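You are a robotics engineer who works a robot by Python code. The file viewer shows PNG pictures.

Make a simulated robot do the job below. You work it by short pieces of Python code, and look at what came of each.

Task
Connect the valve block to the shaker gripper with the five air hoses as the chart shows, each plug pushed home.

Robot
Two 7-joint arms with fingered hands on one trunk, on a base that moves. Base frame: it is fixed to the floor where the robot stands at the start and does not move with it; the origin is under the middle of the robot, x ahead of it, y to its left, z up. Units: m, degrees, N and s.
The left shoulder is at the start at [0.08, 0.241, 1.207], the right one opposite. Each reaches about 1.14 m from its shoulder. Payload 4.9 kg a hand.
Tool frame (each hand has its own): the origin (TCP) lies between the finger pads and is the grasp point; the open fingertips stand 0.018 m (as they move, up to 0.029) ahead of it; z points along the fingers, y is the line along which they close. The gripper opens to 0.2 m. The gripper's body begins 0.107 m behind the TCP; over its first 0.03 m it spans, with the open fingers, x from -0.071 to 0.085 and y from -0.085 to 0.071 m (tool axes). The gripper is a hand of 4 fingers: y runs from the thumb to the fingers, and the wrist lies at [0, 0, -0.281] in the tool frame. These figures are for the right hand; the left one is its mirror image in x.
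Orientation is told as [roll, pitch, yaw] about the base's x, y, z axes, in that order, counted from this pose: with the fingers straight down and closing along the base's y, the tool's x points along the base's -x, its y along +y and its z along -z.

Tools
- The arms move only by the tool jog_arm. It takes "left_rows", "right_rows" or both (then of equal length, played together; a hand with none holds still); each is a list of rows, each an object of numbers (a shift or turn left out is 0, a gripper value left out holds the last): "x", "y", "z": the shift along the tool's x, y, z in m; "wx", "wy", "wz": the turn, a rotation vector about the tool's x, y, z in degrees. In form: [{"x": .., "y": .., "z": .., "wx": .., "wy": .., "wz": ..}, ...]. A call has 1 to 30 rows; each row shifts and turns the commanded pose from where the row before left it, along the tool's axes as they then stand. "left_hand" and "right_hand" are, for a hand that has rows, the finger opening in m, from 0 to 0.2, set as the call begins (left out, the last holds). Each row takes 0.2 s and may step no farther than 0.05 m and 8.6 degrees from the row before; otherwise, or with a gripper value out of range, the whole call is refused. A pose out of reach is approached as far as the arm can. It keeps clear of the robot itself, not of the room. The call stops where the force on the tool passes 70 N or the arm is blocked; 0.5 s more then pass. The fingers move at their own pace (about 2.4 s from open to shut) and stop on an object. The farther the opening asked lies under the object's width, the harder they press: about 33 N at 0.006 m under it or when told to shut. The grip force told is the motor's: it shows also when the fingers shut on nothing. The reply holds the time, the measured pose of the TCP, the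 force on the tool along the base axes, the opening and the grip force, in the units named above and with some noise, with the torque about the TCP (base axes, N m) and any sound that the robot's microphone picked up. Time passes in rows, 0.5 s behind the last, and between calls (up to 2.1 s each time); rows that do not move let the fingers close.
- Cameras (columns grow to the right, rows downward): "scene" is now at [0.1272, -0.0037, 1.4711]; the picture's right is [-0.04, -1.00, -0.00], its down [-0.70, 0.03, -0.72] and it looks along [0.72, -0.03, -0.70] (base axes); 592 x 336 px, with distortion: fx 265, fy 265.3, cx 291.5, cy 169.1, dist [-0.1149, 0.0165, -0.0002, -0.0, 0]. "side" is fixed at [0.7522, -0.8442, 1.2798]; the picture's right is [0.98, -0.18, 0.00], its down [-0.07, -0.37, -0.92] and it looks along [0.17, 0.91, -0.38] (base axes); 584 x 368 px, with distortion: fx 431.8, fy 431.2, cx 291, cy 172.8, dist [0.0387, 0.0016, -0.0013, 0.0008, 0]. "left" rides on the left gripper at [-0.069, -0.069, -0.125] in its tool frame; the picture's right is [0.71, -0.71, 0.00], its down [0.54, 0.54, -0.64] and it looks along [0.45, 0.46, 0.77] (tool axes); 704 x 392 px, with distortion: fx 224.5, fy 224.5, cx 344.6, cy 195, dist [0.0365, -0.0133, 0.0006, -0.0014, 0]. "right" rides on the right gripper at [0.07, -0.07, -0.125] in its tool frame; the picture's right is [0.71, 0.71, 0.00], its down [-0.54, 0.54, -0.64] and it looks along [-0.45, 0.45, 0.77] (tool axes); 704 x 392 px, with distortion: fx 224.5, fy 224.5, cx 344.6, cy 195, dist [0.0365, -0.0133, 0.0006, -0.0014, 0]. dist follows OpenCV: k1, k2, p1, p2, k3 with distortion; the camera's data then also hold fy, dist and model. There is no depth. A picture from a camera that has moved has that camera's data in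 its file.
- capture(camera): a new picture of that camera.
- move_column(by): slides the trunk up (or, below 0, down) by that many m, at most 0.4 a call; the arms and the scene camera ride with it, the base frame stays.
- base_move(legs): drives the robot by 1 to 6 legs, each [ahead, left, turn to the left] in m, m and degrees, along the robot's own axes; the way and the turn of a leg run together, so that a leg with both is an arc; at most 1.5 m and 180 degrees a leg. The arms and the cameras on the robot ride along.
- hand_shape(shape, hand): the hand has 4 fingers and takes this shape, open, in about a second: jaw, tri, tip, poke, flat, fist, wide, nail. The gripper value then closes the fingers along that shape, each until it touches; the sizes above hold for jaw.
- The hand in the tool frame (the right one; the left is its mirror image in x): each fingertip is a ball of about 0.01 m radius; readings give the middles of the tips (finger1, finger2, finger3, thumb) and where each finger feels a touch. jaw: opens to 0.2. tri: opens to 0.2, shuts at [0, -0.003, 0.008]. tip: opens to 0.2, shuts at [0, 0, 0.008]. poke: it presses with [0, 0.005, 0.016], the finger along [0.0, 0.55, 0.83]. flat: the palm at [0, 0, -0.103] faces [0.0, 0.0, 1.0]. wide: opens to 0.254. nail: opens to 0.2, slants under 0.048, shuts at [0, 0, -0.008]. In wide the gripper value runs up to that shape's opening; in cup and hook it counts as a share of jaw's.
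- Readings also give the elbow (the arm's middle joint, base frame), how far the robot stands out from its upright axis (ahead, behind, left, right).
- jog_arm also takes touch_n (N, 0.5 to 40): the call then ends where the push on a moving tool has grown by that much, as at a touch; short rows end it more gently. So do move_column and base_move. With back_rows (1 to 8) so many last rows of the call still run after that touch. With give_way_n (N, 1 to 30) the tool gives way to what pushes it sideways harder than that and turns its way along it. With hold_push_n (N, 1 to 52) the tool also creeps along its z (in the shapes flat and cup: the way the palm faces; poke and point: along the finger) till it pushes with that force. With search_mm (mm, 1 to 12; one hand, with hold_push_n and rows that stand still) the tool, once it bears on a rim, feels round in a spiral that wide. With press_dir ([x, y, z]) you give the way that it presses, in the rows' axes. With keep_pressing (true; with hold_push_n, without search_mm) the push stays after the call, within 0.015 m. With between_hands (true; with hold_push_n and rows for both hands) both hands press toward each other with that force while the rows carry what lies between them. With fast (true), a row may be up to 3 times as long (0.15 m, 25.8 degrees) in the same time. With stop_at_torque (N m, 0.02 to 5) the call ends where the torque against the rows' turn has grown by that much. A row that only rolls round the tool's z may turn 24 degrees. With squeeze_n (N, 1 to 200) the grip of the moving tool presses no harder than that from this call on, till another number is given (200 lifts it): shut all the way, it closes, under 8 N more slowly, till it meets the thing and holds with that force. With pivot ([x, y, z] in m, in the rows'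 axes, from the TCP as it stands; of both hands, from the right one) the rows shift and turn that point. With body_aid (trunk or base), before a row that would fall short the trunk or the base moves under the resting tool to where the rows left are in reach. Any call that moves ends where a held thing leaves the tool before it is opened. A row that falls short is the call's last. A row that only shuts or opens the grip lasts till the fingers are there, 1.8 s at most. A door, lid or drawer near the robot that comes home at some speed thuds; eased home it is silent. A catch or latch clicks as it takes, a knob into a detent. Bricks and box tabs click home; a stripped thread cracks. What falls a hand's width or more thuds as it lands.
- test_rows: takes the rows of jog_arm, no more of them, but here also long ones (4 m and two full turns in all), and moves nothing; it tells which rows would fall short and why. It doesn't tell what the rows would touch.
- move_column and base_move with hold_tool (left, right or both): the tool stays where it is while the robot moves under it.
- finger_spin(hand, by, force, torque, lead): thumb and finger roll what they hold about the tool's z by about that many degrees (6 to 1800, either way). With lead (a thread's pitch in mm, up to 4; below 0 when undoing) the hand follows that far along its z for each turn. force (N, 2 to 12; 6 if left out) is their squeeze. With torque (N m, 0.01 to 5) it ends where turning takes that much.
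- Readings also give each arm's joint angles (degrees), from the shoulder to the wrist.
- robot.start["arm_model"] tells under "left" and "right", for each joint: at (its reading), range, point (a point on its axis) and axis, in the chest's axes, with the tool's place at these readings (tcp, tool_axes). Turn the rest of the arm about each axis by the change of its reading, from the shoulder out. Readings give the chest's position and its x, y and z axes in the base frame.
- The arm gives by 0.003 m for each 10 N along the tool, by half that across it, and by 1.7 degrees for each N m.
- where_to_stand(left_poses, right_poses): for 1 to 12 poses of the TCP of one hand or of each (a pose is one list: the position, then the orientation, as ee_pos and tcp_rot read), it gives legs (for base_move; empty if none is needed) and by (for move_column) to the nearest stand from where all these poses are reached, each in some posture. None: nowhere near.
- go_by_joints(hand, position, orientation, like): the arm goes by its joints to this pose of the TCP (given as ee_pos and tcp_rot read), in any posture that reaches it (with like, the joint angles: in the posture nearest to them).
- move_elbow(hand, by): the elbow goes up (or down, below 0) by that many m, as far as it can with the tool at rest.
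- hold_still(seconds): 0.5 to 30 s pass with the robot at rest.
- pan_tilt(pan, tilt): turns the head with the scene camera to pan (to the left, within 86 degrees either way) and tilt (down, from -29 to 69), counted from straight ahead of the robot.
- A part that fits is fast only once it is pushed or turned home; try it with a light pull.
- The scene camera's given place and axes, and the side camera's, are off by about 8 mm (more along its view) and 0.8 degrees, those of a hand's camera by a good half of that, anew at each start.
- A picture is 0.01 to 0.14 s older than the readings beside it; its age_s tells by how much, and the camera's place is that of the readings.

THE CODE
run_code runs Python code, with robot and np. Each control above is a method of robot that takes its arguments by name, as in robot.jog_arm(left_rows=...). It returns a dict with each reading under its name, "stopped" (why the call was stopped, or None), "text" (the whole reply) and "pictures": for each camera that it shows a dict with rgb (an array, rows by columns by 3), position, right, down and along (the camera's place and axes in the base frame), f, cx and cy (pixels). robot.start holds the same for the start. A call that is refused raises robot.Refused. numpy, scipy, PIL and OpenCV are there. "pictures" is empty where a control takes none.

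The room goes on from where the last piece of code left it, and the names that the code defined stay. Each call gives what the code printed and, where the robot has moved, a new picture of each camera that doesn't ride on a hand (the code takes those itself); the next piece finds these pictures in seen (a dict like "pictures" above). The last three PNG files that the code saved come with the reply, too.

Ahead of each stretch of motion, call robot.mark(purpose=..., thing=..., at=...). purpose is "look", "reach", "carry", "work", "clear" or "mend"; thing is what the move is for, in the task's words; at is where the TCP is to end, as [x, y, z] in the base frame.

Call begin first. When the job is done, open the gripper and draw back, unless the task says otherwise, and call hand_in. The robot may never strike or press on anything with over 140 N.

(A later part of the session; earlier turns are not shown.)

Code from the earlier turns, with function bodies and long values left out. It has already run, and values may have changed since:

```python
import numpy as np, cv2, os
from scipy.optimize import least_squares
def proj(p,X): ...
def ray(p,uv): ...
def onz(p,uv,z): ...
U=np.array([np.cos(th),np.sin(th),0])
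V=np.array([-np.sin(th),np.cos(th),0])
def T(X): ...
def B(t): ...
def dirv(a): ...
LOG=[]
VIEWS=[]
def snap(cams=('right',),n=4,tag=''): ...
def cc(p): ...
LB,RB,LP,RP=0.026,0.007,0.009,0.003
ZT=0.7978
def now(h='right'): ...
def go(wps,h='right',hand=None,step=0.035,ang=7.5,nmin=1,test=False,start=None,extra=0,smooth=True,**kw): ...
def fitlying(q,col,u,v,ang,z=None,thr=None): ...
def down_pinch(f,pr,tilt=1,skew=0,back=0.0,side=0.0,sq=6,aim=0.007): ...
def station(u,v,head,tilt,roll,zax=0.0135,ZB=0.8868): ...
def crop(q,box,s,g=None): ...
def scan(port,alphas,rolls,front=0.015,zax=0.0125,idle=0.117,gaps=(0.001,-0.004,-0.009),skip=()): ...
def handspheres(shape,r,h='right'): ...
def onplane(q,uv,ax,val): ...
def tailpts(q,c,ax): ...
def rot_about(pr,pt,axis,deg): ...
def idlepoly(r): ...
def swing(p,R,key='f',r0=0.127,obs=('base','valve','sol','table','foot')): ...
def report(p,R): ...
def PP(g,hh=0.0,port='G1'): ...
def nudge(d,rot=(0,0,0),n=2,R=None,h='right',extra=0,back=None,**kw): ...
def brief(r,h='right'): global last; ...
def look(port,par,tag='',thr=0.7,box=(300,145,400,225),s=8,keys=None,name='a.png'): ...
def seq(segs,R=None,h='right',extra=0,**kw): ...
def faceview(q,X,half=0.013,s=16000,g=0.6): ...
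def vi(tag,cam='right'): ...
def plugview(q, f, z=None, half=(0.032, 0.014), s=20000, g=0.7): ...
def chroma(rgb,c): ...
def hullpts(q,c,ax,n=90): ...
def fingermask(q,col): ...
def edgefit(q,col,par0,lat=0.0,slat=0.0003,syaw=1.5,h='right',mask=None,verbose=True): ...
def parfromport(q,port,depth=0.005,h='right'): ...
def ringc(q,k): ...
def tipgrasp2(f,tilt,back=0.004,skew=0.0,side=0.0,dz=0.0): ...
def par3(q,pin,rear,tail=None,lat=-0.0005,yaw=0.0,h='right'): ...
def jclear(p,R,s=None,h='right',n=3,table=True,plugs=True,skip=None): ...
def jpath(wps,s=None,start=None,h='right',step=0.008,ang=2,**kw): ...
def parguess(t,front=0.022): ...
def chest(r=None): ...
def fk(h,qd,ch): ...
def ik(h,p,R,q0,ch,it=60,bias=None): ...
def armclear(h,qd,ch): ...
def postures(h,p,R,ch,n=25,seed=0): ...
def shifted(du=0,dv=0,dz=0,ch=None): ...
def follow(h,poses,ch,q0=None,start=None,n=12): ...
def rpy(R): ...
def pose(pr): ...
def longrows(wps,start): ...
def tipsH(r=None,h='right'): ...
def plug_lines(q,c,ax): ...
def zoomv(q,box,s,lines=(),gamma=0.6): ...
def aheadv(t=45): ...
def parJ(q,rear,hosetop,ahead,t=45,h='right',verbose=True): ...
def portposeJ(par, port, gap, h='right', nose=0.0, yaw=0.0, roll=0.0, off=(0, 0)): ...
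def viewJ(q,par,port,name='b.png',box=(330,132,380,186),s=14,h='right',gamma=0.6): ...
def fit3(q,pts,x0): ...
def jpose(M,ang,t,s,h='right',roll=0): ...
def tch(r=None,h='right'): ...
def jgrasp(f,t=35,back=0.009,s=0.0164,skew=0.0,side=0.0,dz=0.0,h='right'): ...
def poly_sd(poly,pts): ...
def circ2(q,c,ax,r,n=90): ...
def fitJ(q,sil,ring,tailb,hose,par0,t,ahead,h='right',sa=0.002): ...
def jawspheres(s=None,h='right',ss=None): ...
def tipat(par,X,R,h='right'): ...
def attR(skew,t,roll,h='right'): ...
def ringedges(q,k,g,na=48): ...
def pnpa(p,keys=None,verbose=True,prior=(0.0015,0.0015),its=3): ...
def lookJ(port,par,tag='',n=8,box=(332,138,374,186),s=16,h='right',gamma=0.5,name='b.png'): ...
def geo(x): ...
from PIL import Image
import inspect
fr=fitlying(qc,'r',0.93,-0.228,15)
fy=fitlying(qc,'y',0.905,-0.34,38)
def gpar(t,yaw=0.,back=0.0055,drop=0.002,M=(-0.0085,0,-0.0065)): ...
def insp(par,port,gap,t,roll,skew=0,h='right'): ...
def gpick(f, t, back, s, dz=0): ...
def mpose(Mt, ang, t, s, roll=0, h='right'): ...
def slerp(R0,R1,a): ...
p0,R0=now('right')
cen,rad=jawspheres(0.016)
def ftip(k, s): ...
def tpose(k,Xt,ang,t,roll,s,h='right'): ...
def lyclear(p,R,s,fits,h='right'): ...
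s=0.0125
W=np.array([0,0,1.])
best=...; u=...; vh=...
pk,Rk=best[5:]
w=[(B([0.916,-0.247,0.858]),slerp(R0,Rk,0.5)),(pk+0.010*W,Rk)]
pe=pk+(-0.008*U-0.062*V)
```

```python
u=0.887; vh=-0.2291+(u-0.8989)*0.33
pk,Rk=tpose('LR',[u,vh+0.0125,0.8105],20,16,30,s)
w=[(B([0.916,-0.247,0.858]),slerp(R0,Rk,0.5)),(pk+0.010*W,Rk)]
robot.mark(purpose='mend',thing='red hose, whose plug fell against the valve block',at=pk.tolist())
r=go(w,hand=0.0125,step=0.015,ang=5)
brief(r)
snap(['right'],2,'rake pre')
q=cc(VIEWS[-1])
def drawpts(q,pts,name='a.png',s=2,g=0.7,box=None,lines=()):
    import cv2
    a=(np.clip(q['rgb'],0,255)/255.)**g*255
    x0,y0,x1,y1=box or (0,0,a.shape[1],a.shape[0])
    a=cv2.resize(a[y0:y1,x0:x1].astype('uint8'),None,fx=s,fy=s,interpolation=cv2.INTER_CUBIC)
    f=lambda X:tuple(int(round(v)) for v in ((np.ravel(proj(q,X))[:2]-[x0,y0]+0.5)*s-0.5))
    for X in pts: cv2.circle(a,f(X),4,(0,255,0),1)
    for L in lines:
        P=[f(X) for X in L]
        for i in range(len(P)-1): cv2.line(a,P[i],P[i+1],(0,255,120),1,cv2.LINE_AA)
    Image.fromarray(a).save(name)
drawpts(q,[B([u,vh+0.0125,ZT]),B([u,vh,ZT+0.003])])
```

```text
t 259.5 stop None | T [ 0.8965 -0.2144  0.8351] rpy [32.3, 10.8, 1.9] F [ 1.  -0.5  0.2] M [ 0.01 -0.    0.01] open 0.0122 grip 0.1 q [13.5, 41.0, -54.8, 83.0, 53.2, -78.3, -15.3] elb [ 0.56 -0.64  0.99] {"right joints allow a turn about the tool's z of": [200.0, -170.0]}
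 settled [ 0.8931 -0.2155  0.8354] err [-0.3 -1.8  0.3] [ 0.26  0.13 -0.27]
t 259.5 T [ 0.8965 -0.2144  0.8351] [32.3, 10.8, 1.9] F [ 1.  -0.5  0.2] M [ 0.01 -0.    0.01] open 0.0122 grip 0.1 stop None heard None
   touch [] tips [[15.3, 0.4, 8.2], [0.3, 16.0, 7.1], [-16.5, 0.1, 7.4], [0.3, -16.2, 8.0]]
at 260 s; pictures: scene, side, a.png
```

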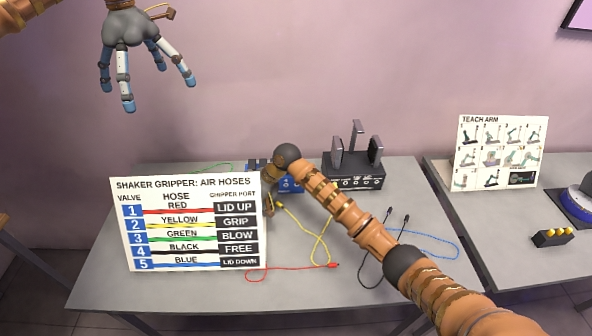

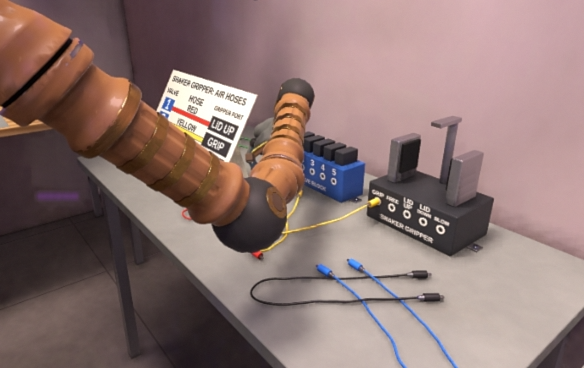

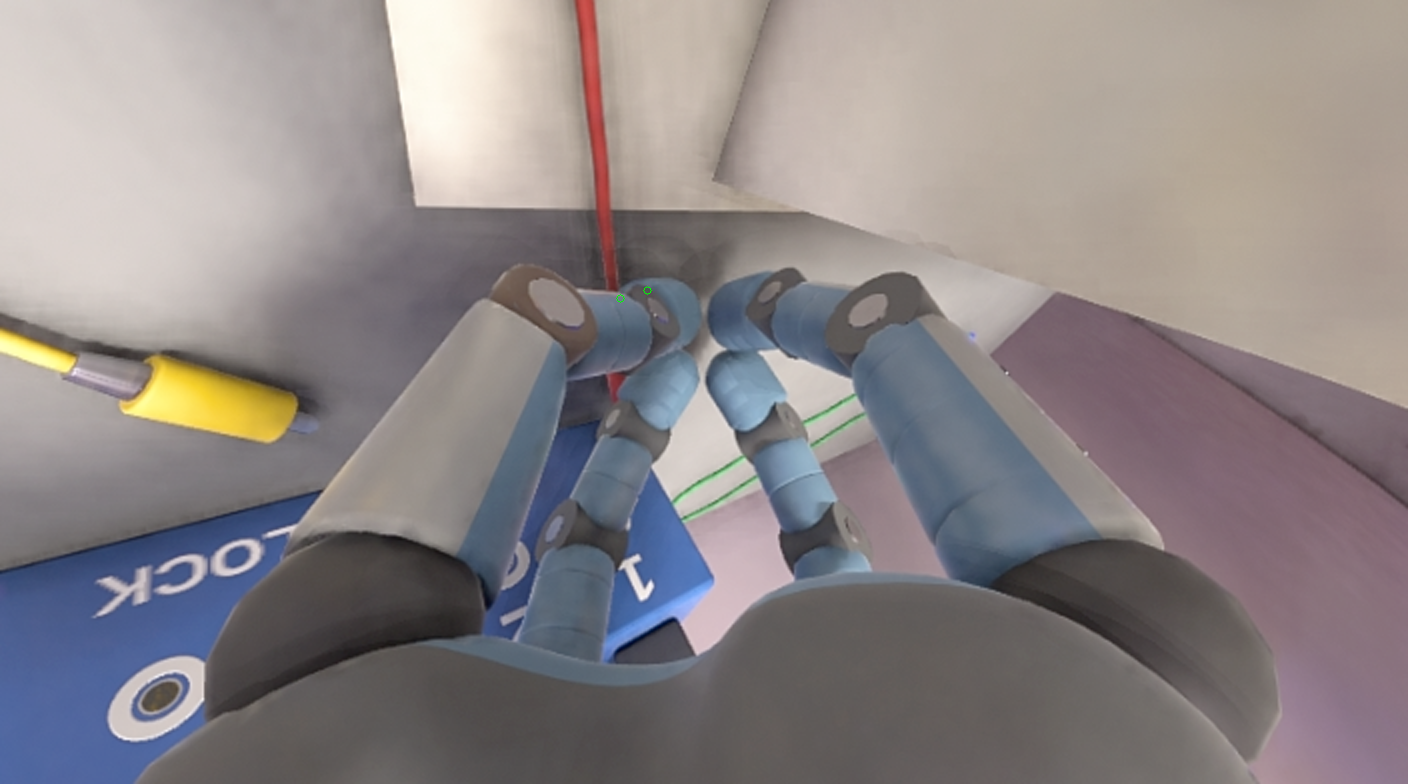

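```python
r=seq([((0,0,-5),1),((0,0,-9),5)],touch_n=2.0)
brief(r)
p1,R1=now('right'); print(T(p1))
```

```text
t 260.9 T [ 0.8959 -0.213   0.8267] [32.2, 10.8, 1.9] F [-0.7  0.   0.2] M [ 0.01 -0.05  0.02] open 0.0121 grip 0.1 stop stopped in row 4 (right hand): the force on the tool changed by as much as was asked; the commanded pose now lies on the row's line, as far along as the tool got heard None
   touch [None, None, [-26.8, -3.7, 7.6], None] tips [[15.3, 0.4, 8.2], [0.3, 16.0, 7.1], [-15.0, -0.5, 8.0], [0.3, -16.2, 8.0]]
t 260.9 T [ 0.8959 -0.213   0.8267] [32.2, 10.8, 1.9] F [-0.7  0.   0.2] M [ 0.01 -0.05  0.02] open 0.0121 grip 0.1 stop stopped in row 4 (right hand): the force on the tool changed by as much as was asked; the commanded pose now lies on the row's line, as far along as the tool got heard None
   touch [None, None, [-26.8, -3.7, 7.6], None] tips [[15.3, 0.4, 8.2], [0.3, 16.0, 7.1], [-15.0, -0.5, 8.0], [0.3, -16.2, 8.0]]
[ 0.894  -0.2137  0.8264]
at 261 s; pictures: scene, side
```

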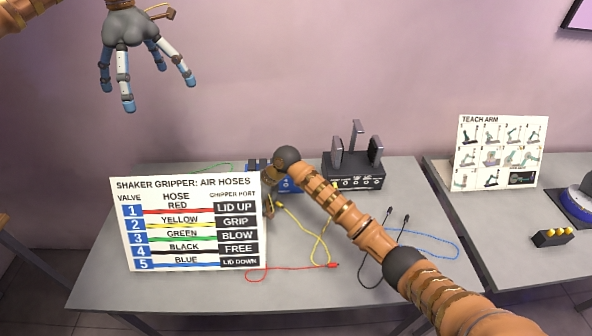

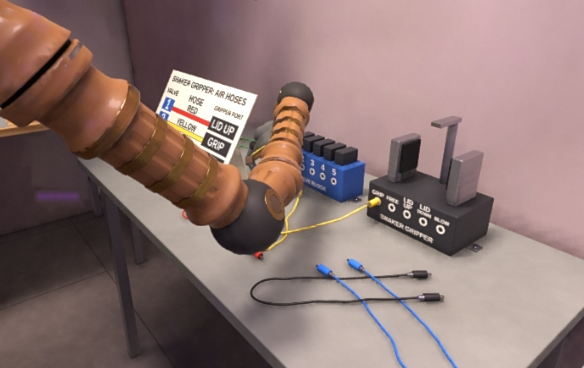

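```python
pe=p1+(-0.006*U-0.060*V-0.002*W)
robot.mark(purpose='mend',thing='red plug, drawn out from the foot of the valve block',at=pe.tolist())
r=seq([((-1,-8,-2),2),((-5,-52,0),7)])
snap(['right'],2,'raked red')
q=cc(VIEWS[-1]); drawpts(q,[])
```

```text
t 263.1 T [ 0.8873 -0.2732  0.8269] [32.4, 10.8, 1.9] F [0.1 0.4 1.9] M [-0.   -0.01  0.  ] open 0.0118 grip 0.1 stop None heard None
   touch [None, None, None, [-6.5, -16.6, 19.4]] tips [[15.3, 0.4, 8.2], [0.3, 16.0, 7.1], [-15.6, 0.4, 7.1], [0.2, -16.0, 8.9]]
at 263 s; pictures: scene, side, a.png
```

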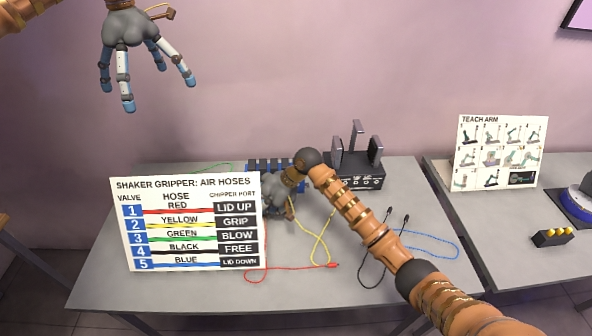

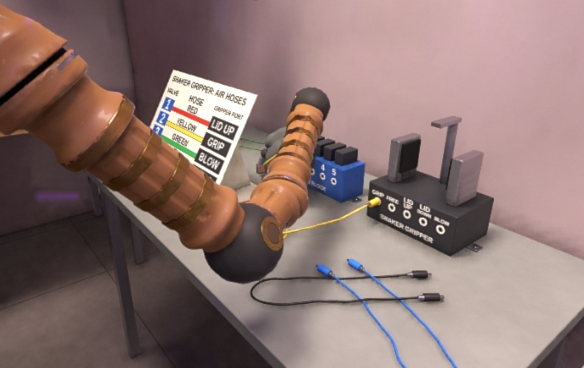

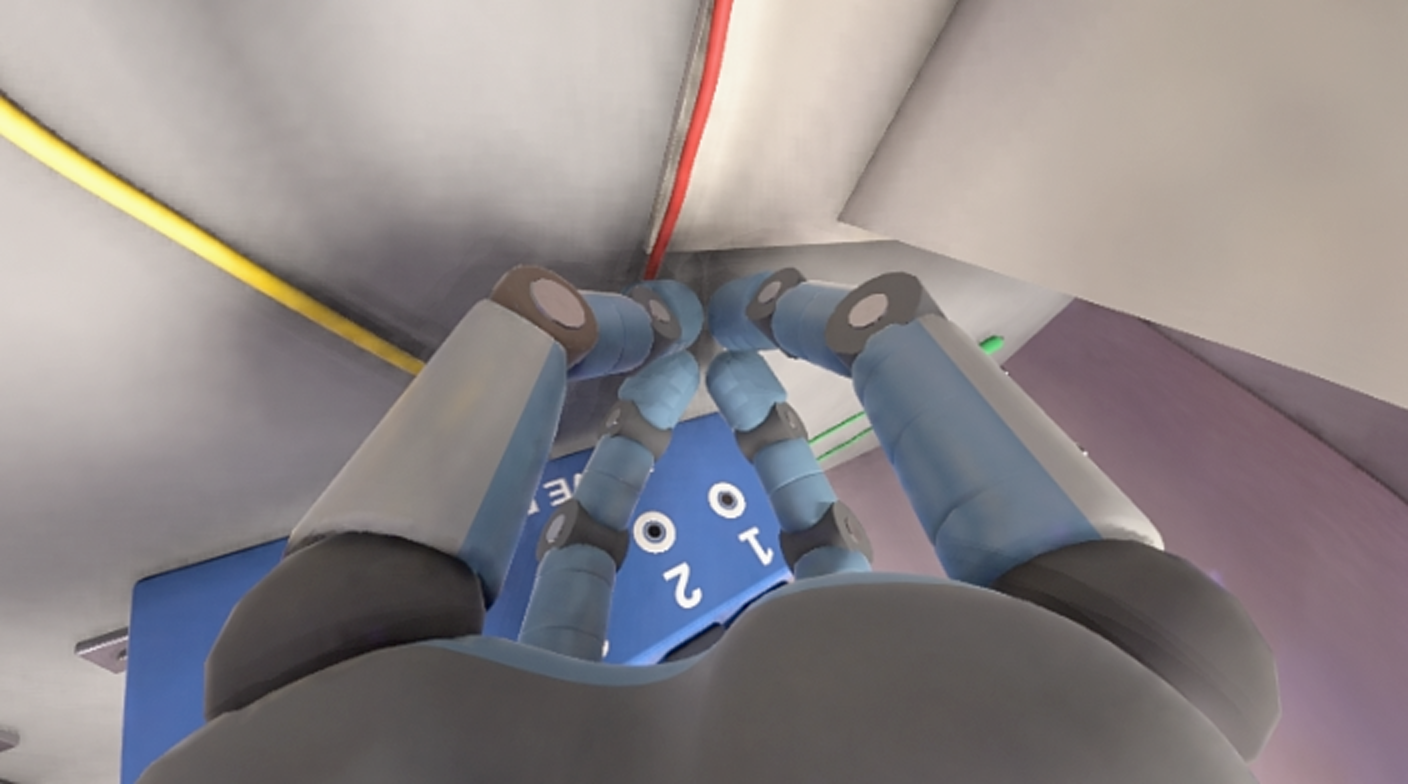

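```python
p1,R1=now('right')
fe=(0.926,-0.283,30)
pp,Rp=gpick(fe,33,0.012,0.02)
pp=pp+0.022*W-0.004*V
w=[(p1+0.016*W-0.006*V,slerp(R1,Rp,0.2)),(pp,Rp)]
print(T(pp),jpath(w,0.02))
```

```text
[ 0.9151 -0.2933  0.8501] [(0.2, 'table', 'LR2', 0.06), (1.6, 'valve', 'UR1', 1.0), (6.1, 'foot', 'LR2', 0.06), (13.1, 'sol3', 'UR0', 1.0), (15.0, 'chart', 'wrist', 1.0)]
at 263 s; pictures: none, as the robot has not moved
```

```python
pp=pp-0.006*U
w=[(p1+0.016*W-0.006*V,slerp(R1,Rp,0.2)),(pp,Rp)]
print(jpath(w,0.02))
robot.mark(purpose='reach',thing='red hose plug',at=pp.tolist())
r=go(w,hand=0.02,step=0.015,ang=6,extra=1)
snap(['right','side'],3,'red pre4')
q=cc(VIEWS[vi('red pre4','right')]) if isinstance(vi('red pre4','right'),(int,np.integer)) else cc(vi('red pre4','right'))
drawpts(q,[])
```

```text
[(0.2, 'table', 'LR2', 0.06), (6.2, 'foot', 'LR2', 0.06), (7.6, 'valve', 'UR1', 1.0), (13.0, 'chart', 'wrist', 1.0), (19.1, 'sol3', 'UR0', 1.0)]
t 264.8 stop None | T [ 0.9097 -0.2922  0.8499] rpy [24.3, -22.9, 9.0] F [-0.1 -0.3 -0.1] M [-0.02  0.03  0.01] open 0.02 grip 0.1 q [24.3, 38.1, -68.4, 100.3, 24.3, -81.0, -22.1] elb [ 0.53 -0.68  0.97] {"right joints allow a turn about the tool's z of": [220.0, -230.0]}
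 settled [ 0.9091 -0.2929  0.8496] err [-0.   0.4 -0.5] [-0.43 -0.29  0.59]
at 265 s; pictures: scene, side, a.png
```

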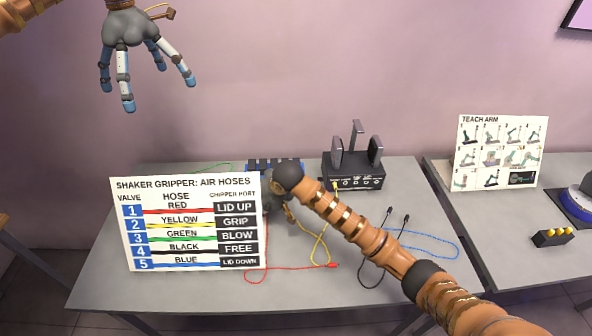

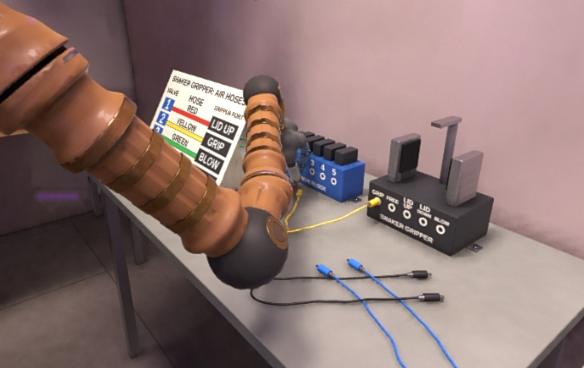

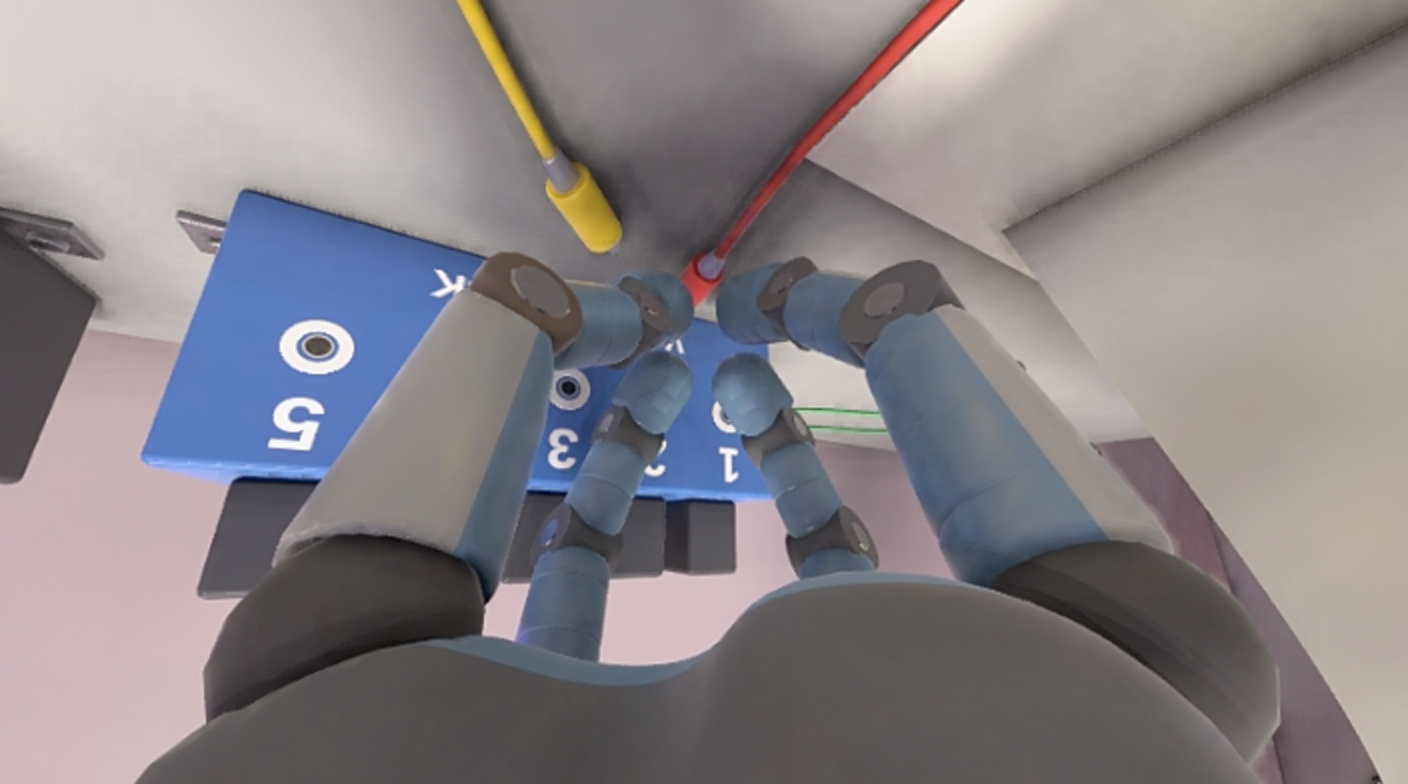

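```python
def getv(tag,cam):
    i=vi(tag,cam); return cc(VIEWS[i]) if isinstance(i,(int,np.integer)) else cc(i)
q=getv('red pre4','right')
fy2=fitlying(q,'y',*fy); print('yellow again',np.round(fy2,4),np.round(fy,4))
def plines(f,z=None):
    z=ZT+RB if z is None else z
    d=dirv(f[2]); c0=B([f[0],f[1],z]); return plug_lines(c0+d*LB/2,d)
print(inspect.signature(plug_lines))
Image.fromarray(np.array(zoomv(q,(325,105,385,165),14))).save('a.png')
```

```text
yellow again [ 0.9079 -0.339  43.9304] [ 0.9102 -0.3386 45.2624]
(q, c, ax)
at 265 s; pictures: a.png
```

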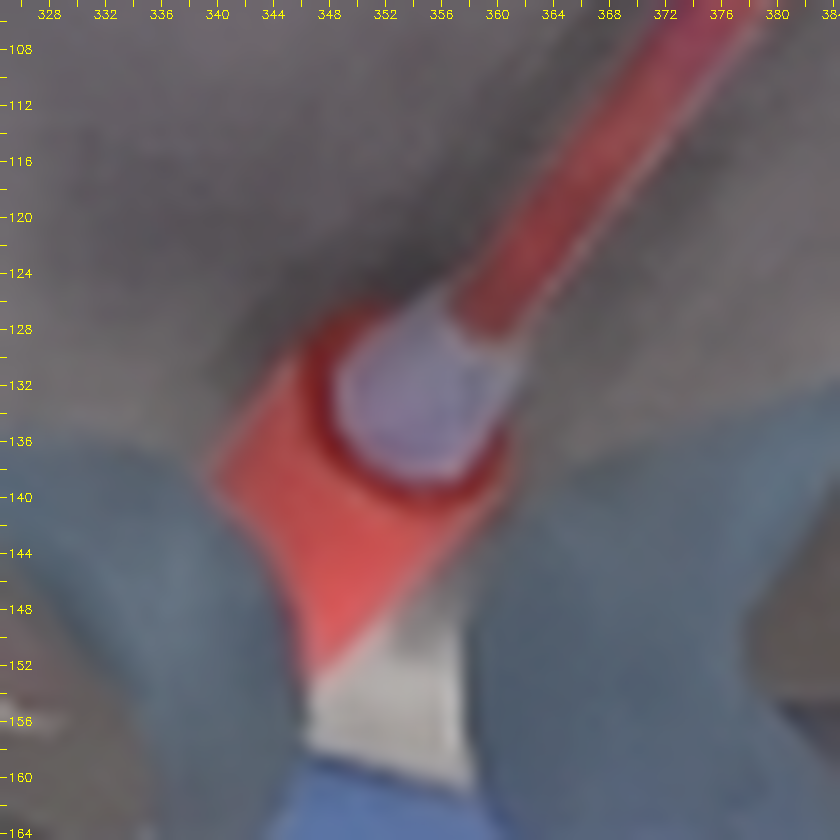

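```python
def rayd(q,px):
    o=np.array(q['position'],float); X=onz(q,px,o[2]-1.0 if True else 0); d=X-o; return o,d/np.linalg.norm(d)
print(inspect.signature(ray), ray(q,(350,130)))
```

```text
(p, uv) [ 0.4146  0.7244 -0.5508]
at 265 s; pictures: none, as the robot has not moved
```

```python
def plug_res(q,S,d,sides=(),rear=(),front=(),tailroot=(),tailend=None,hose=()):
    # S: shoulder centre (base), d: axis. residuals in px
    o=np.array(q['position'],float); res=[]; sc=q['f']/np.linalg.norm(S+0.013*d-o)
    for px in sides:
        a=ray(q,px); n=np.cross(a,d); n/=np.linalg.norm(n); res.append((abs((S-o)@n)-RB)*sc)
    e1=np.cross(d,[0.1,0.2,1.]); e1/=np.linalg.norm(e1); e2=np.cross(d,e1); th=np.linspace(0,2*np.pi,181)
    def circres(C,r,pts):
        if len(pts)==0: return
        P=np.array(proj(q,C+r*(np.cos(th)[:,None]*e1+np.sin(th)[:,None]*e2))).reshape(-1,2); c=P[:-1].mean(0)
        for px in pts:
            px=np.array(px,float); A=P[:-1]; Bv=P[1:]-A; tt=np.clip(((px-A)*Bv).sum(1)/(Bv**2).sum(1),0,1)
            Q=A+tt[:,None]*Bv; D=np.linalg.norm(Q-px,axis=1); i=np.argmin(D)
            res.append(D[i]*np.sign(np.linalg.norm(px-c)-np.linalg.norm(Q[i]-c)))
    circres(S+0.0004*d,RB-0.0002,rear); circres(S+(LB-0.0004)*d,RB-0.0002,front); circres(S,0.00475,tailroot)
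    if tailend is not None: res+=list(np.ravel(proj(q,S-0.0105*d))[:2]-np.array(tailend))
    return np.array(res)
def draw_plug(q,S,d,box,s=14,name='a.png',gamma=0.6,extra=()):
    e1=np.cross(d,[0.1,0.2,1.]); e1/=np.linalg.norm(e1); e2=np.cross(d,e1); th=np.linspace(0,2*np.pi,41)
    L=[]
    for a,r_ in [(0,RB),(LB,RB),(-0.0105,0.0031),(LB+LP-0.001,0.0028)]:
        L.append(np.array(proj(q,S+a*d+r_*(np.cos(th)[:,None]*e1+np.sin(th)[:,None]*e2))).reshape(-1,2))
    o=np.array(q['position']); n=np.cross(S-o,d); n/=np.linalg.norm(n)
    for sg in (1,-1): L.append(np.array(proj(q,np.array([S+sg*RB*n,S+sg*RB*n+LB*d]))).reshape(-1,2))
    L+=list(extra)
    import cv2
    x0,y0,x1,y1=box
    a=(np.clip(q['rgb'],0,255)/255.)**gamma*255
    a=cv2.resize(a[y0:y1,x0:x1].astype('uint8'),None,fx=s,fy=s,interpolation=cv2.INTER_CUBIC); b=a.copy()
    for P in L:
        Pp=np.round(((P-[x0,y0]+0.5)*s-0.5)*16).astype(np.int32); cv2.polylines(b,[Pp],False,(0,255,120),1,cv2.LINE_AA,4)
    for x in range(x0+(-x0)%4,x1,4): cv2.putText(a,str(x),(int((x-x0+0.5)*s)-12,14),cv2.FONT_HERSHEY_SIMPLEX,0.38,(255,255,0),1); cv2.line(a,(int((x-x0+0.5)*s),16),(int((x-x0+0.5)*s),24),(255,255,0),1)
    for y in range(y0+(-y0)%4,y1,4): cv2.putText(a,str(y),(10,int((y-y0+0.5)*s)+4),cv2.FONT_HERSHEY_SIMPLEX,0.38,(255,255,0),1); cv2.line(a,(0,int((y-y0+0.5)*s)),(8,int((y-y0+0.5)*s)),(255,255,0),1)
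    Image.fromarray(np.hstack([a,b])).save(name)
def fitly(q,f0,**kw):
    def F(x):
        d=dirv(x[2]*1000); return plug_res(q,B([x[0],x[1],ZT+RB])-d*LB/2,d,**kw)
    o=least_squares(F,[f0[0],f0[1],f0[2]/1000],diff_step=None,x_scale=0.001); x=o.x
    print('fit',np.round([x[0],x[1],x[2]*1000],4),'res',np.round(o.fun,2)); return (x[0],x[1],x[2]*1000)
def lyS(f): d=dirv(f[2]); return B([f[0],f[1],ZT+RB])-d*LB/2,d
fr=fitly(q,(0.925,-0.287,8),sides=[(345.3,130.3),(339.6,138.3),(360,141),(354,146.6),(347.7,152.6)],rear=[(350,126.3),(347,128.3),(361,137)],tailroot=[(348.2,133),(350,136.7),(354.5,138.8)],tailend=(359,127.8))
draw_plug(q,*lyS(fr),(325,110,375,165))
```

```text
fit [ 0.9277 -0.2861  7.387 ] res [-0.09 -0.38  0.49  0.01 -0.47  0.41  0.04  0.04 -0.06 -0.29 -0.68  0.6  -0.85]
at 265 s; pictures: a.png
```

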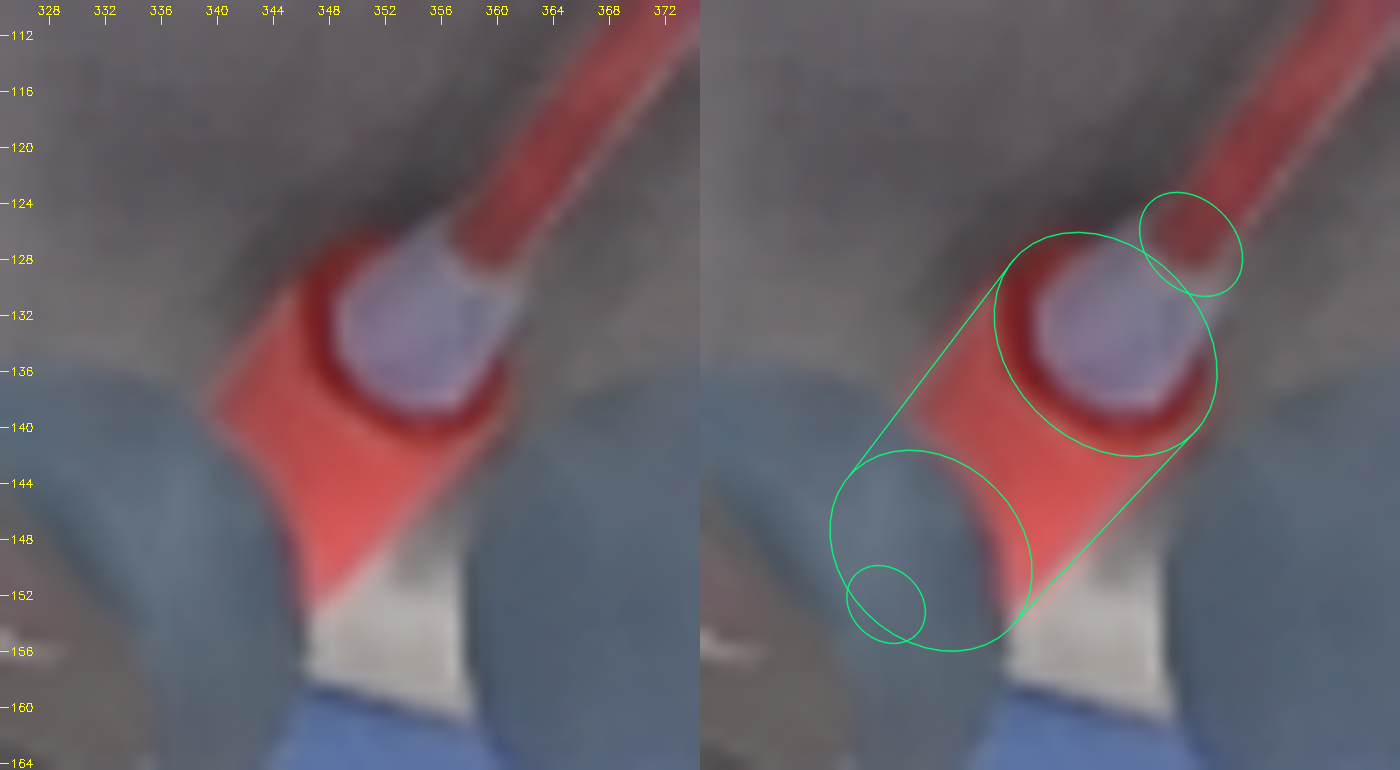

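```python
S,d=lyS(fr); St=T(S)
for t in [35,38,41,44]:
    row=[]
    for ang in [15,18,21,24,27]:
        Mt=np.r_[St[:2]-0.004*np.array([np.cos(np.radians(ang)),np.sin(np.radians(ang))]),0.8105]
        p,R=mpose(Mt,ang,t,0.012)
        cl=jclear(p,R,0.012,n=2,table=False); y=lyclear(p,R,0.012,[fy2])[0]
        row.append('%d: %.0f %s, %.0f %s y%.0f'%(ang,cl[0][0],cl[0][1][:5],cl[1][0],cl[1][1][:5],y[0]))
    print('t',t,' | '.join(row))
print(LOG[108]['text'][:200]); print(LOG[107]['right_touch'] if 'right_touch' in LOG[107] else None)
```

```text
t 35 15: -16 chart, 12 foot y7 | 18: -10 chart, 11 foot y6 | 21: -3 chart, 11 foot y4 | 24: 3 chart, 10 valve y3 | 27: 8 valve, 9 chart y1
t 38 15: -15 chart, 10 foot y7 | 18: -8 chart, 9 foot y5 | 21: -2 chart, 9 foot y4 | 24: 5 chart, 9 foot y2 | 27: 8 foot, 11 valve y1
t 41 15: -14 chart, 8 foot y6 | 18: -6 chart, 7 foot y5 | 21: 1 chart, 7 foot y3 | 24: 7 foot, 8 chart y2 | 27: 6 foot, 15 valve y0
t 44 15: -12 chart, 6 foot y6 | 18: -4 chart, 5 foot y5 | 21: 3 chart, 5 foot y3 | 24: 5 foot, 10 chart y2 | 27: 4 foot, 17 valve y-0
time_s: 245.5
left_ee_pos: [0.8267, 0.4259, 1.2776]
left_tcp_rot: [0.1, 0.1, 28.6]
left_force: [-0.3, 0.1, -0.6]
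left_mean force: [-0.06, 0.11, -0.17]
left_moment: [0.01, -0.02, 0.02]
left_opening: 0.
[None, None, None, [0.0053, -0.0251, 0.0185]]
at 265 s; pictures: none, as the robot has not moved
```

```python
S,d=lyS(fr); St=T(S); dt=T(d)
ang,t,s=25,37,0.0145
Mt=np.r_[St[:2]-0.0115*dt[:2],0.8105]
pg_,Rg=mpose(Mt,ang,t,s)
print(T(pg_),jclear(pg_,Rg,s,n=3,table=False),lyclear(pg_,Rg,s,[fy2,fr]))
robot.mark(purpose='reach',thing='red hose plug',at=pg_.tolist())
r=go([(pg_+0.010*W,Rg)],hand=s,step=0.012,ang=4,extra=1)
snap(['right'],3,'red over tail')
q=getv('red over tail','right')
draw_plug(q,S,d,(325,115,380,175),s=12)
print(tipsH())
```

```text
[ 0.9076 -0.2873  0.8238] [(4.6, 'chart', 'wrist'), (5.4, 'foot', 'LL1'), (17.1, 'valve', 'UR0')] [(np.float64(5.3), 'LR1'), (np.float64(0.4), 'LR2')]
t 265.9 stop None | T [ 0.9093 -0.2879  0.8326] rpy [28.3, -25.0, 1.7] F [-0.  -0.2  0.2] M [ 0.03  0.01 -0.02] open 0.0156 grip 0.1 q [24.8, 33.8, -69.4, 101.0, 16.3, -77.6, -16.6] elb [ 0.5  -0.67  0.94] {"right joints allow a turn about the tool's z of": [210.0, -250.0]}
 settled [ 0.9086 -0.2875  0.8332] err [ 0.9 -0.3 -0.6] [ 0.3   0.17 -0.37]
[[-7.4  7.4 -3.3]
 [ 7.8  7.4 -4.7]
 [ 5.9 -8.  -4. ]
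 [-9.5 -8.6 -4.2]]
at 266 s; pictures: scene, side, a.png
```

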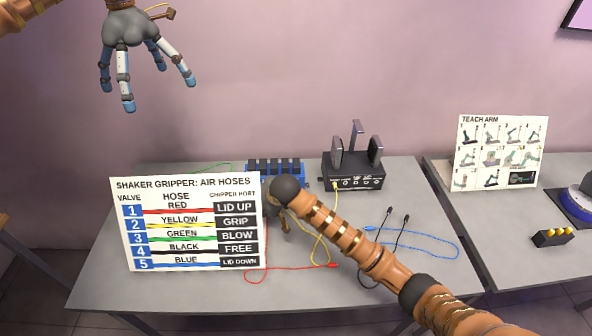

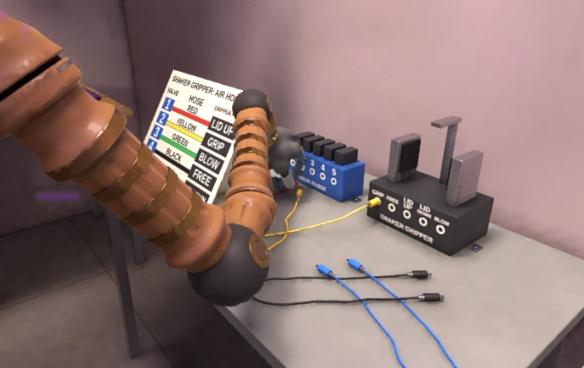

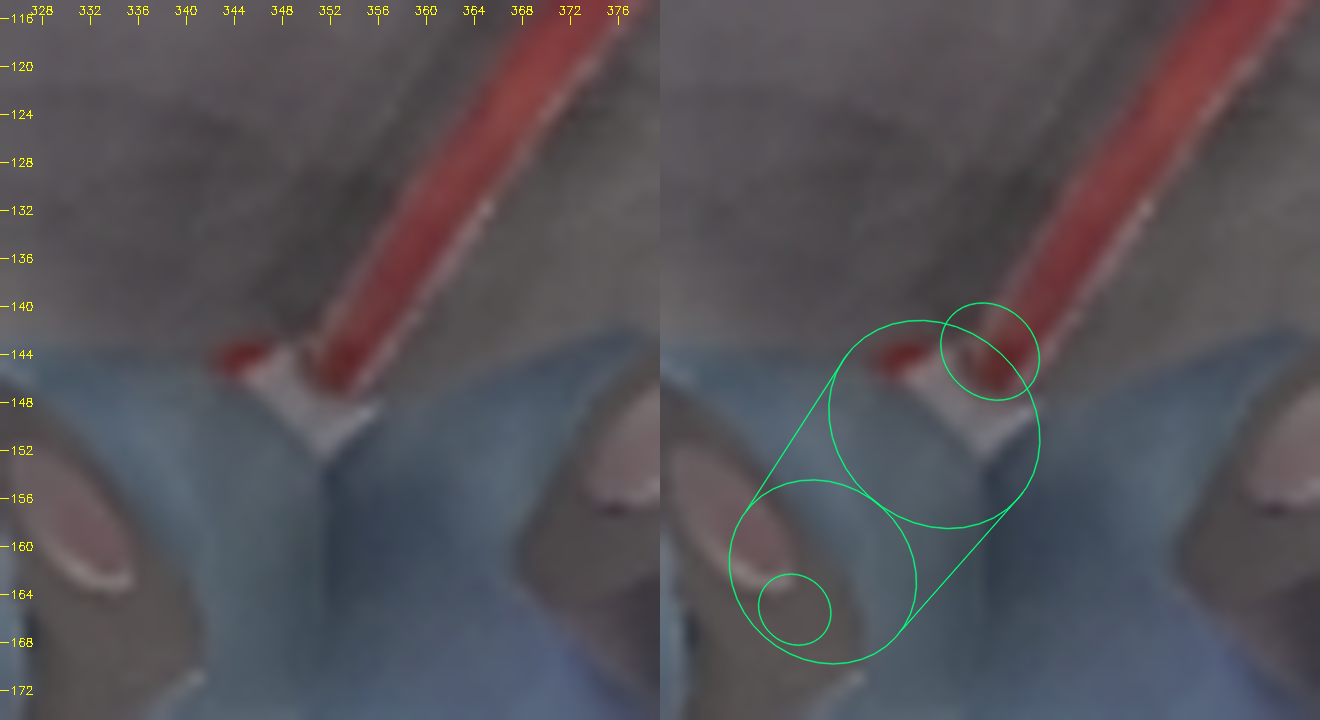

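```python
r=robot.capture(camera='right')
print([l for l in r['text'].split('\n') if l.startswith('right') or 'time' in l or 'stop' in l])
print([l for l in LOG[-1]['text'].split('\n') if l.startswith('right') or 'time' in l or 'stop' in l])
for i in range(len(LOG)-6,len(LOG)):
    l=LOG[i]; print(i,l['time_s'],l['right_opening'],l['right_gripper_force'],(np.array(l['right_fingertips'])*1000).round(1).tolist(),l.get('right_touch'))
drawpts(cc(r['pictures']['right']) if False else q,[])
```

```text
[]
['time_s: 265.9', 'right_ee_pos: [0.9368, 0.1792, 0.8326]', 'right_tcp_rot: [28.3, -25.0, 1.7]', 'right_force: [0.1, -0.2, 0.2]', 'right_moment: [0.02, 0.02, -0.02]', 'right_opening: 0.0156', 'right_gripper_force: 0.1', 'right_shape: jaw', 'right_fingertips: [[0.0104, 0.0, 0.0033], [-0.0003, 0.0107, 0.0047], [-0.0098, -0.0015, 0.004], [0.0007, -0.0128, 0.0042]]', 'right_joint angles: [24.8, 33.8, -69.4, 101.0, 16.3, -77.6, -16.6]', 'right_elbow: [0.7568, -0.3526, 0.9444]', "right joints allow a turn about the tool's z of: [210.0, -250.0]"]
116 259.5 0.0122 0.1 [[15.3, 0.4, 8.2], [0.3, 16.0, 7.1], [-16.5, 0.1, 7.4], [0.3, -16.2, 8.0]] None
117 260.9 0.0121 0.1 [[15.3, 0.4, 8.2], [0.3, 16.0, 7.1], [-15.0, -0.5, 8.0], [0.3, -16.2, 8.0]] [None, None, [-0.0268, -0.0037, 0.0076], None]
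118 260.9 0.0121 0.1 [[15.3, 0.4, 8.2], [0.3, 16.0, 7.1], [-15.0, -0.5, 8.0], [0.3, -16.2, 8.0]] [None, None, [-0.0268, -0.0037, 0.0076], None]
119 263.1 0.0118 0.1 [[15.3, 0.4, 8.2], [0.3, 16.0, 7.1], [-15.6, 0.4, 7.1], [0.2, -16.0, 8.9]] [None, None, None, [-0.0065, -0.0166, 0.0194]]
120 264.8 0.02 0.1 [[19.3, -0.7, 7.7], [-0.2, 19.7, 8.2], [-20.1, -0.4, 8.1], [0.4, -19.0, 8.1]] None
121 265.9 0.0156 0.1 [[10.4, 0.0, 3.3], [-0.3, 10.7, 4.7], [-9.8, -1.5, 4.0], [0.7, -12.8, 4.2]] None
at 266 s; pictures: a.png
```

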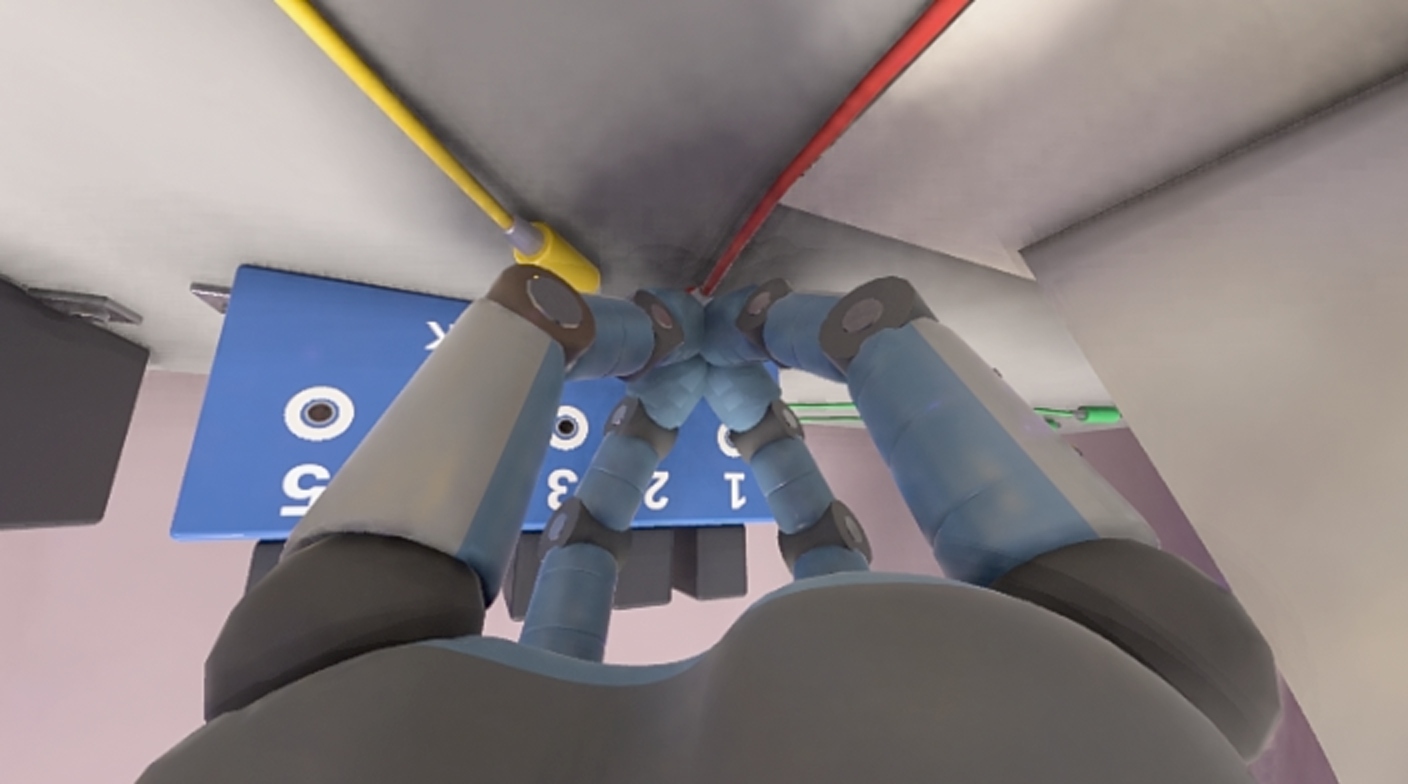

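```python
s=0.018
Mt=np.r_[St[:2]-0.0092*dt[:2],0.8105]
pg_,Rg=mpose(Mt,ang,t,s)
p1,R1=now('right'); dl=(T(pg_)-T(p1))*1000; print(dl)
r=seq([((dl[0],dl[1],0),2),((0,0,dl[2]+3),2),((0,0,-7),5)],right_hand=s,touch_n=3.0)
print(tipsH(),tch())
snap(['right'],3,'red tail down')
q=getv('red tail down','right')
draw_plug(q,S,d,(325,120,380,180),s=12)
```

```text
[ 2.2321  0.9662 -8.6331]
t 267.9 T [ 0.9102 -0.2873  0.8259] [28.3, -25.0, 1.8] F [-0.6 -0.5  1.9] M [-0.03  0.01  0.02] open 0.0175 grip 0.1 stop stopped in row 8 (right hand): the force on the tool changed by as much as was asked; the commanded pose now lies on the row's line, as far along as the tool got heard None
   touch [None, None, None, [5.8, -18.6, 19.4]] tips [[18.7, 0.2, 8.6], [-0.2, 19.5, 8.2], [-18.7, 0.0, 8.1], [-0.1, -17.2, 8.4]]
[[-13.1  13.4  -8.6]
 [ 13.9  13.6  -8.2]
 [ 13.2 -13.2  -8.1]
 [-12.1 -12.2  -8.4]] [None, None, None, [-17.3, -9.1, -19.4]]
at 268 s; pictures: scene, side, a.png
```

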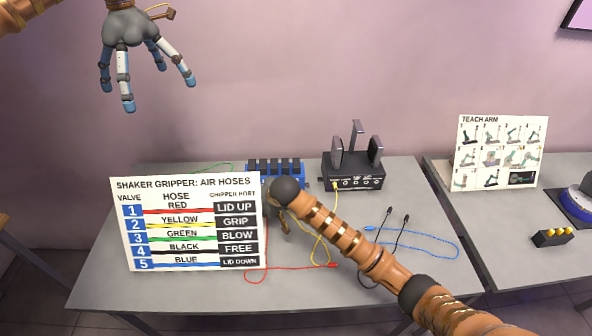

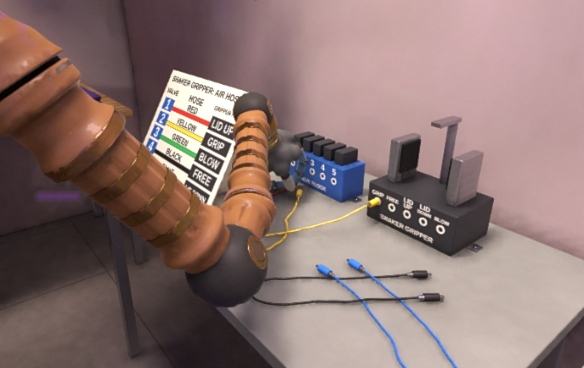

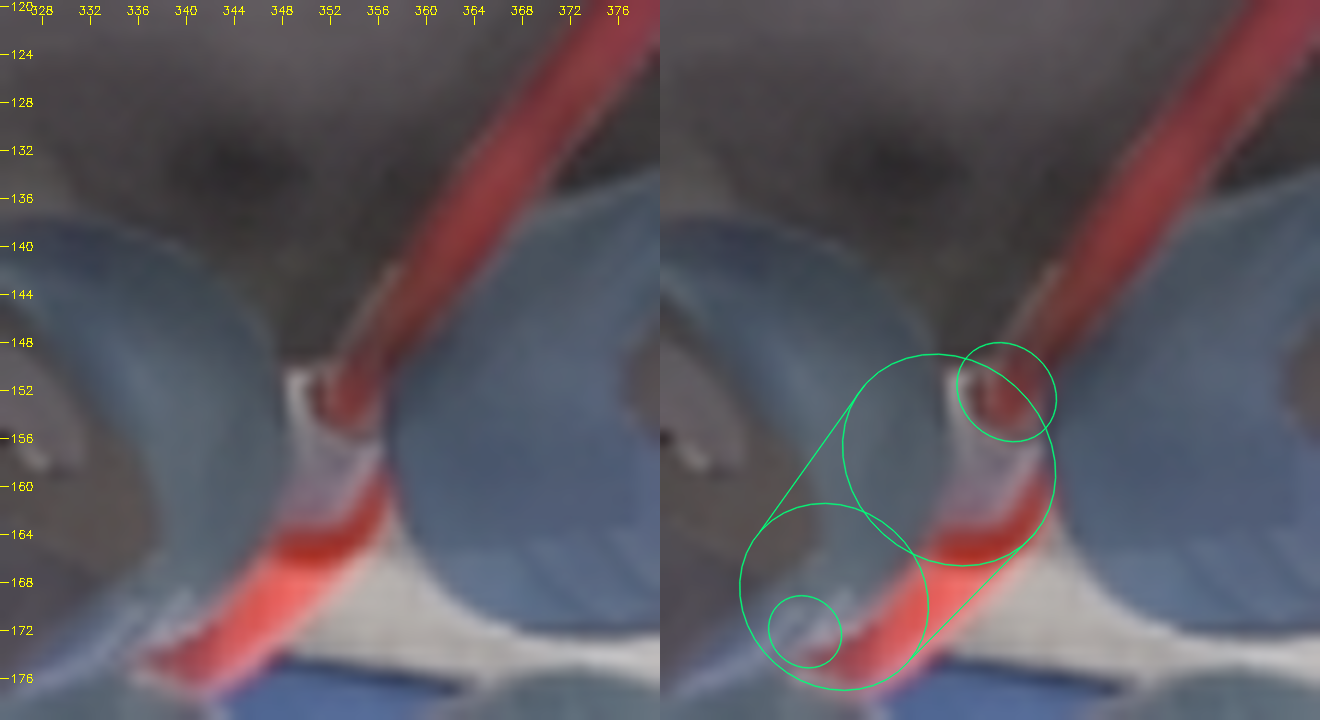

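```python
r=seq([((1.5,0.5,-3),1),((1,0.5,-2.5),1)],right_hand=0.0,squeeze_n=8,extra=3)
print(tipsH(),tch())
snap(['right','side'],3,'red tail shut')
q=getv('red tail shut','right')
draw_plug(q,S,d,(325,120,380,180),s=12)
```

```text
t 269.2 T [ 0.9147 -0.2869  0.8227] [28.4, -25.0, 1.6] F [-0.2 -0.2  8. ] M [ 0.02 -0.1  -0.04] open 0.0071 grip 5.4 stop None heard None
   touch [[9.7, -0.5, 9.3], None, [-8.5, 3.4, 15.1], [1.8, -8.2, 11.4]] tips [[14.8, 1.3, 7.8], [0.0, 10.3, 8.0], [-12.2, -0.4, 8.6], [0.1, -11.2, 7.0]]
[[-9.5 11.4 -7.8]
 [ 7.3  7.3 -8. ]
 [ 8.3 -8.9 -8.6]
 [-8.  -7.8 -7. ]] [[-7.2, 6.5, -9.3], None, [8.4, -3.6, -15.1], [-7.1, -4.5, -11.4]]
at 269 s; pictures: scene, side, a.png
```

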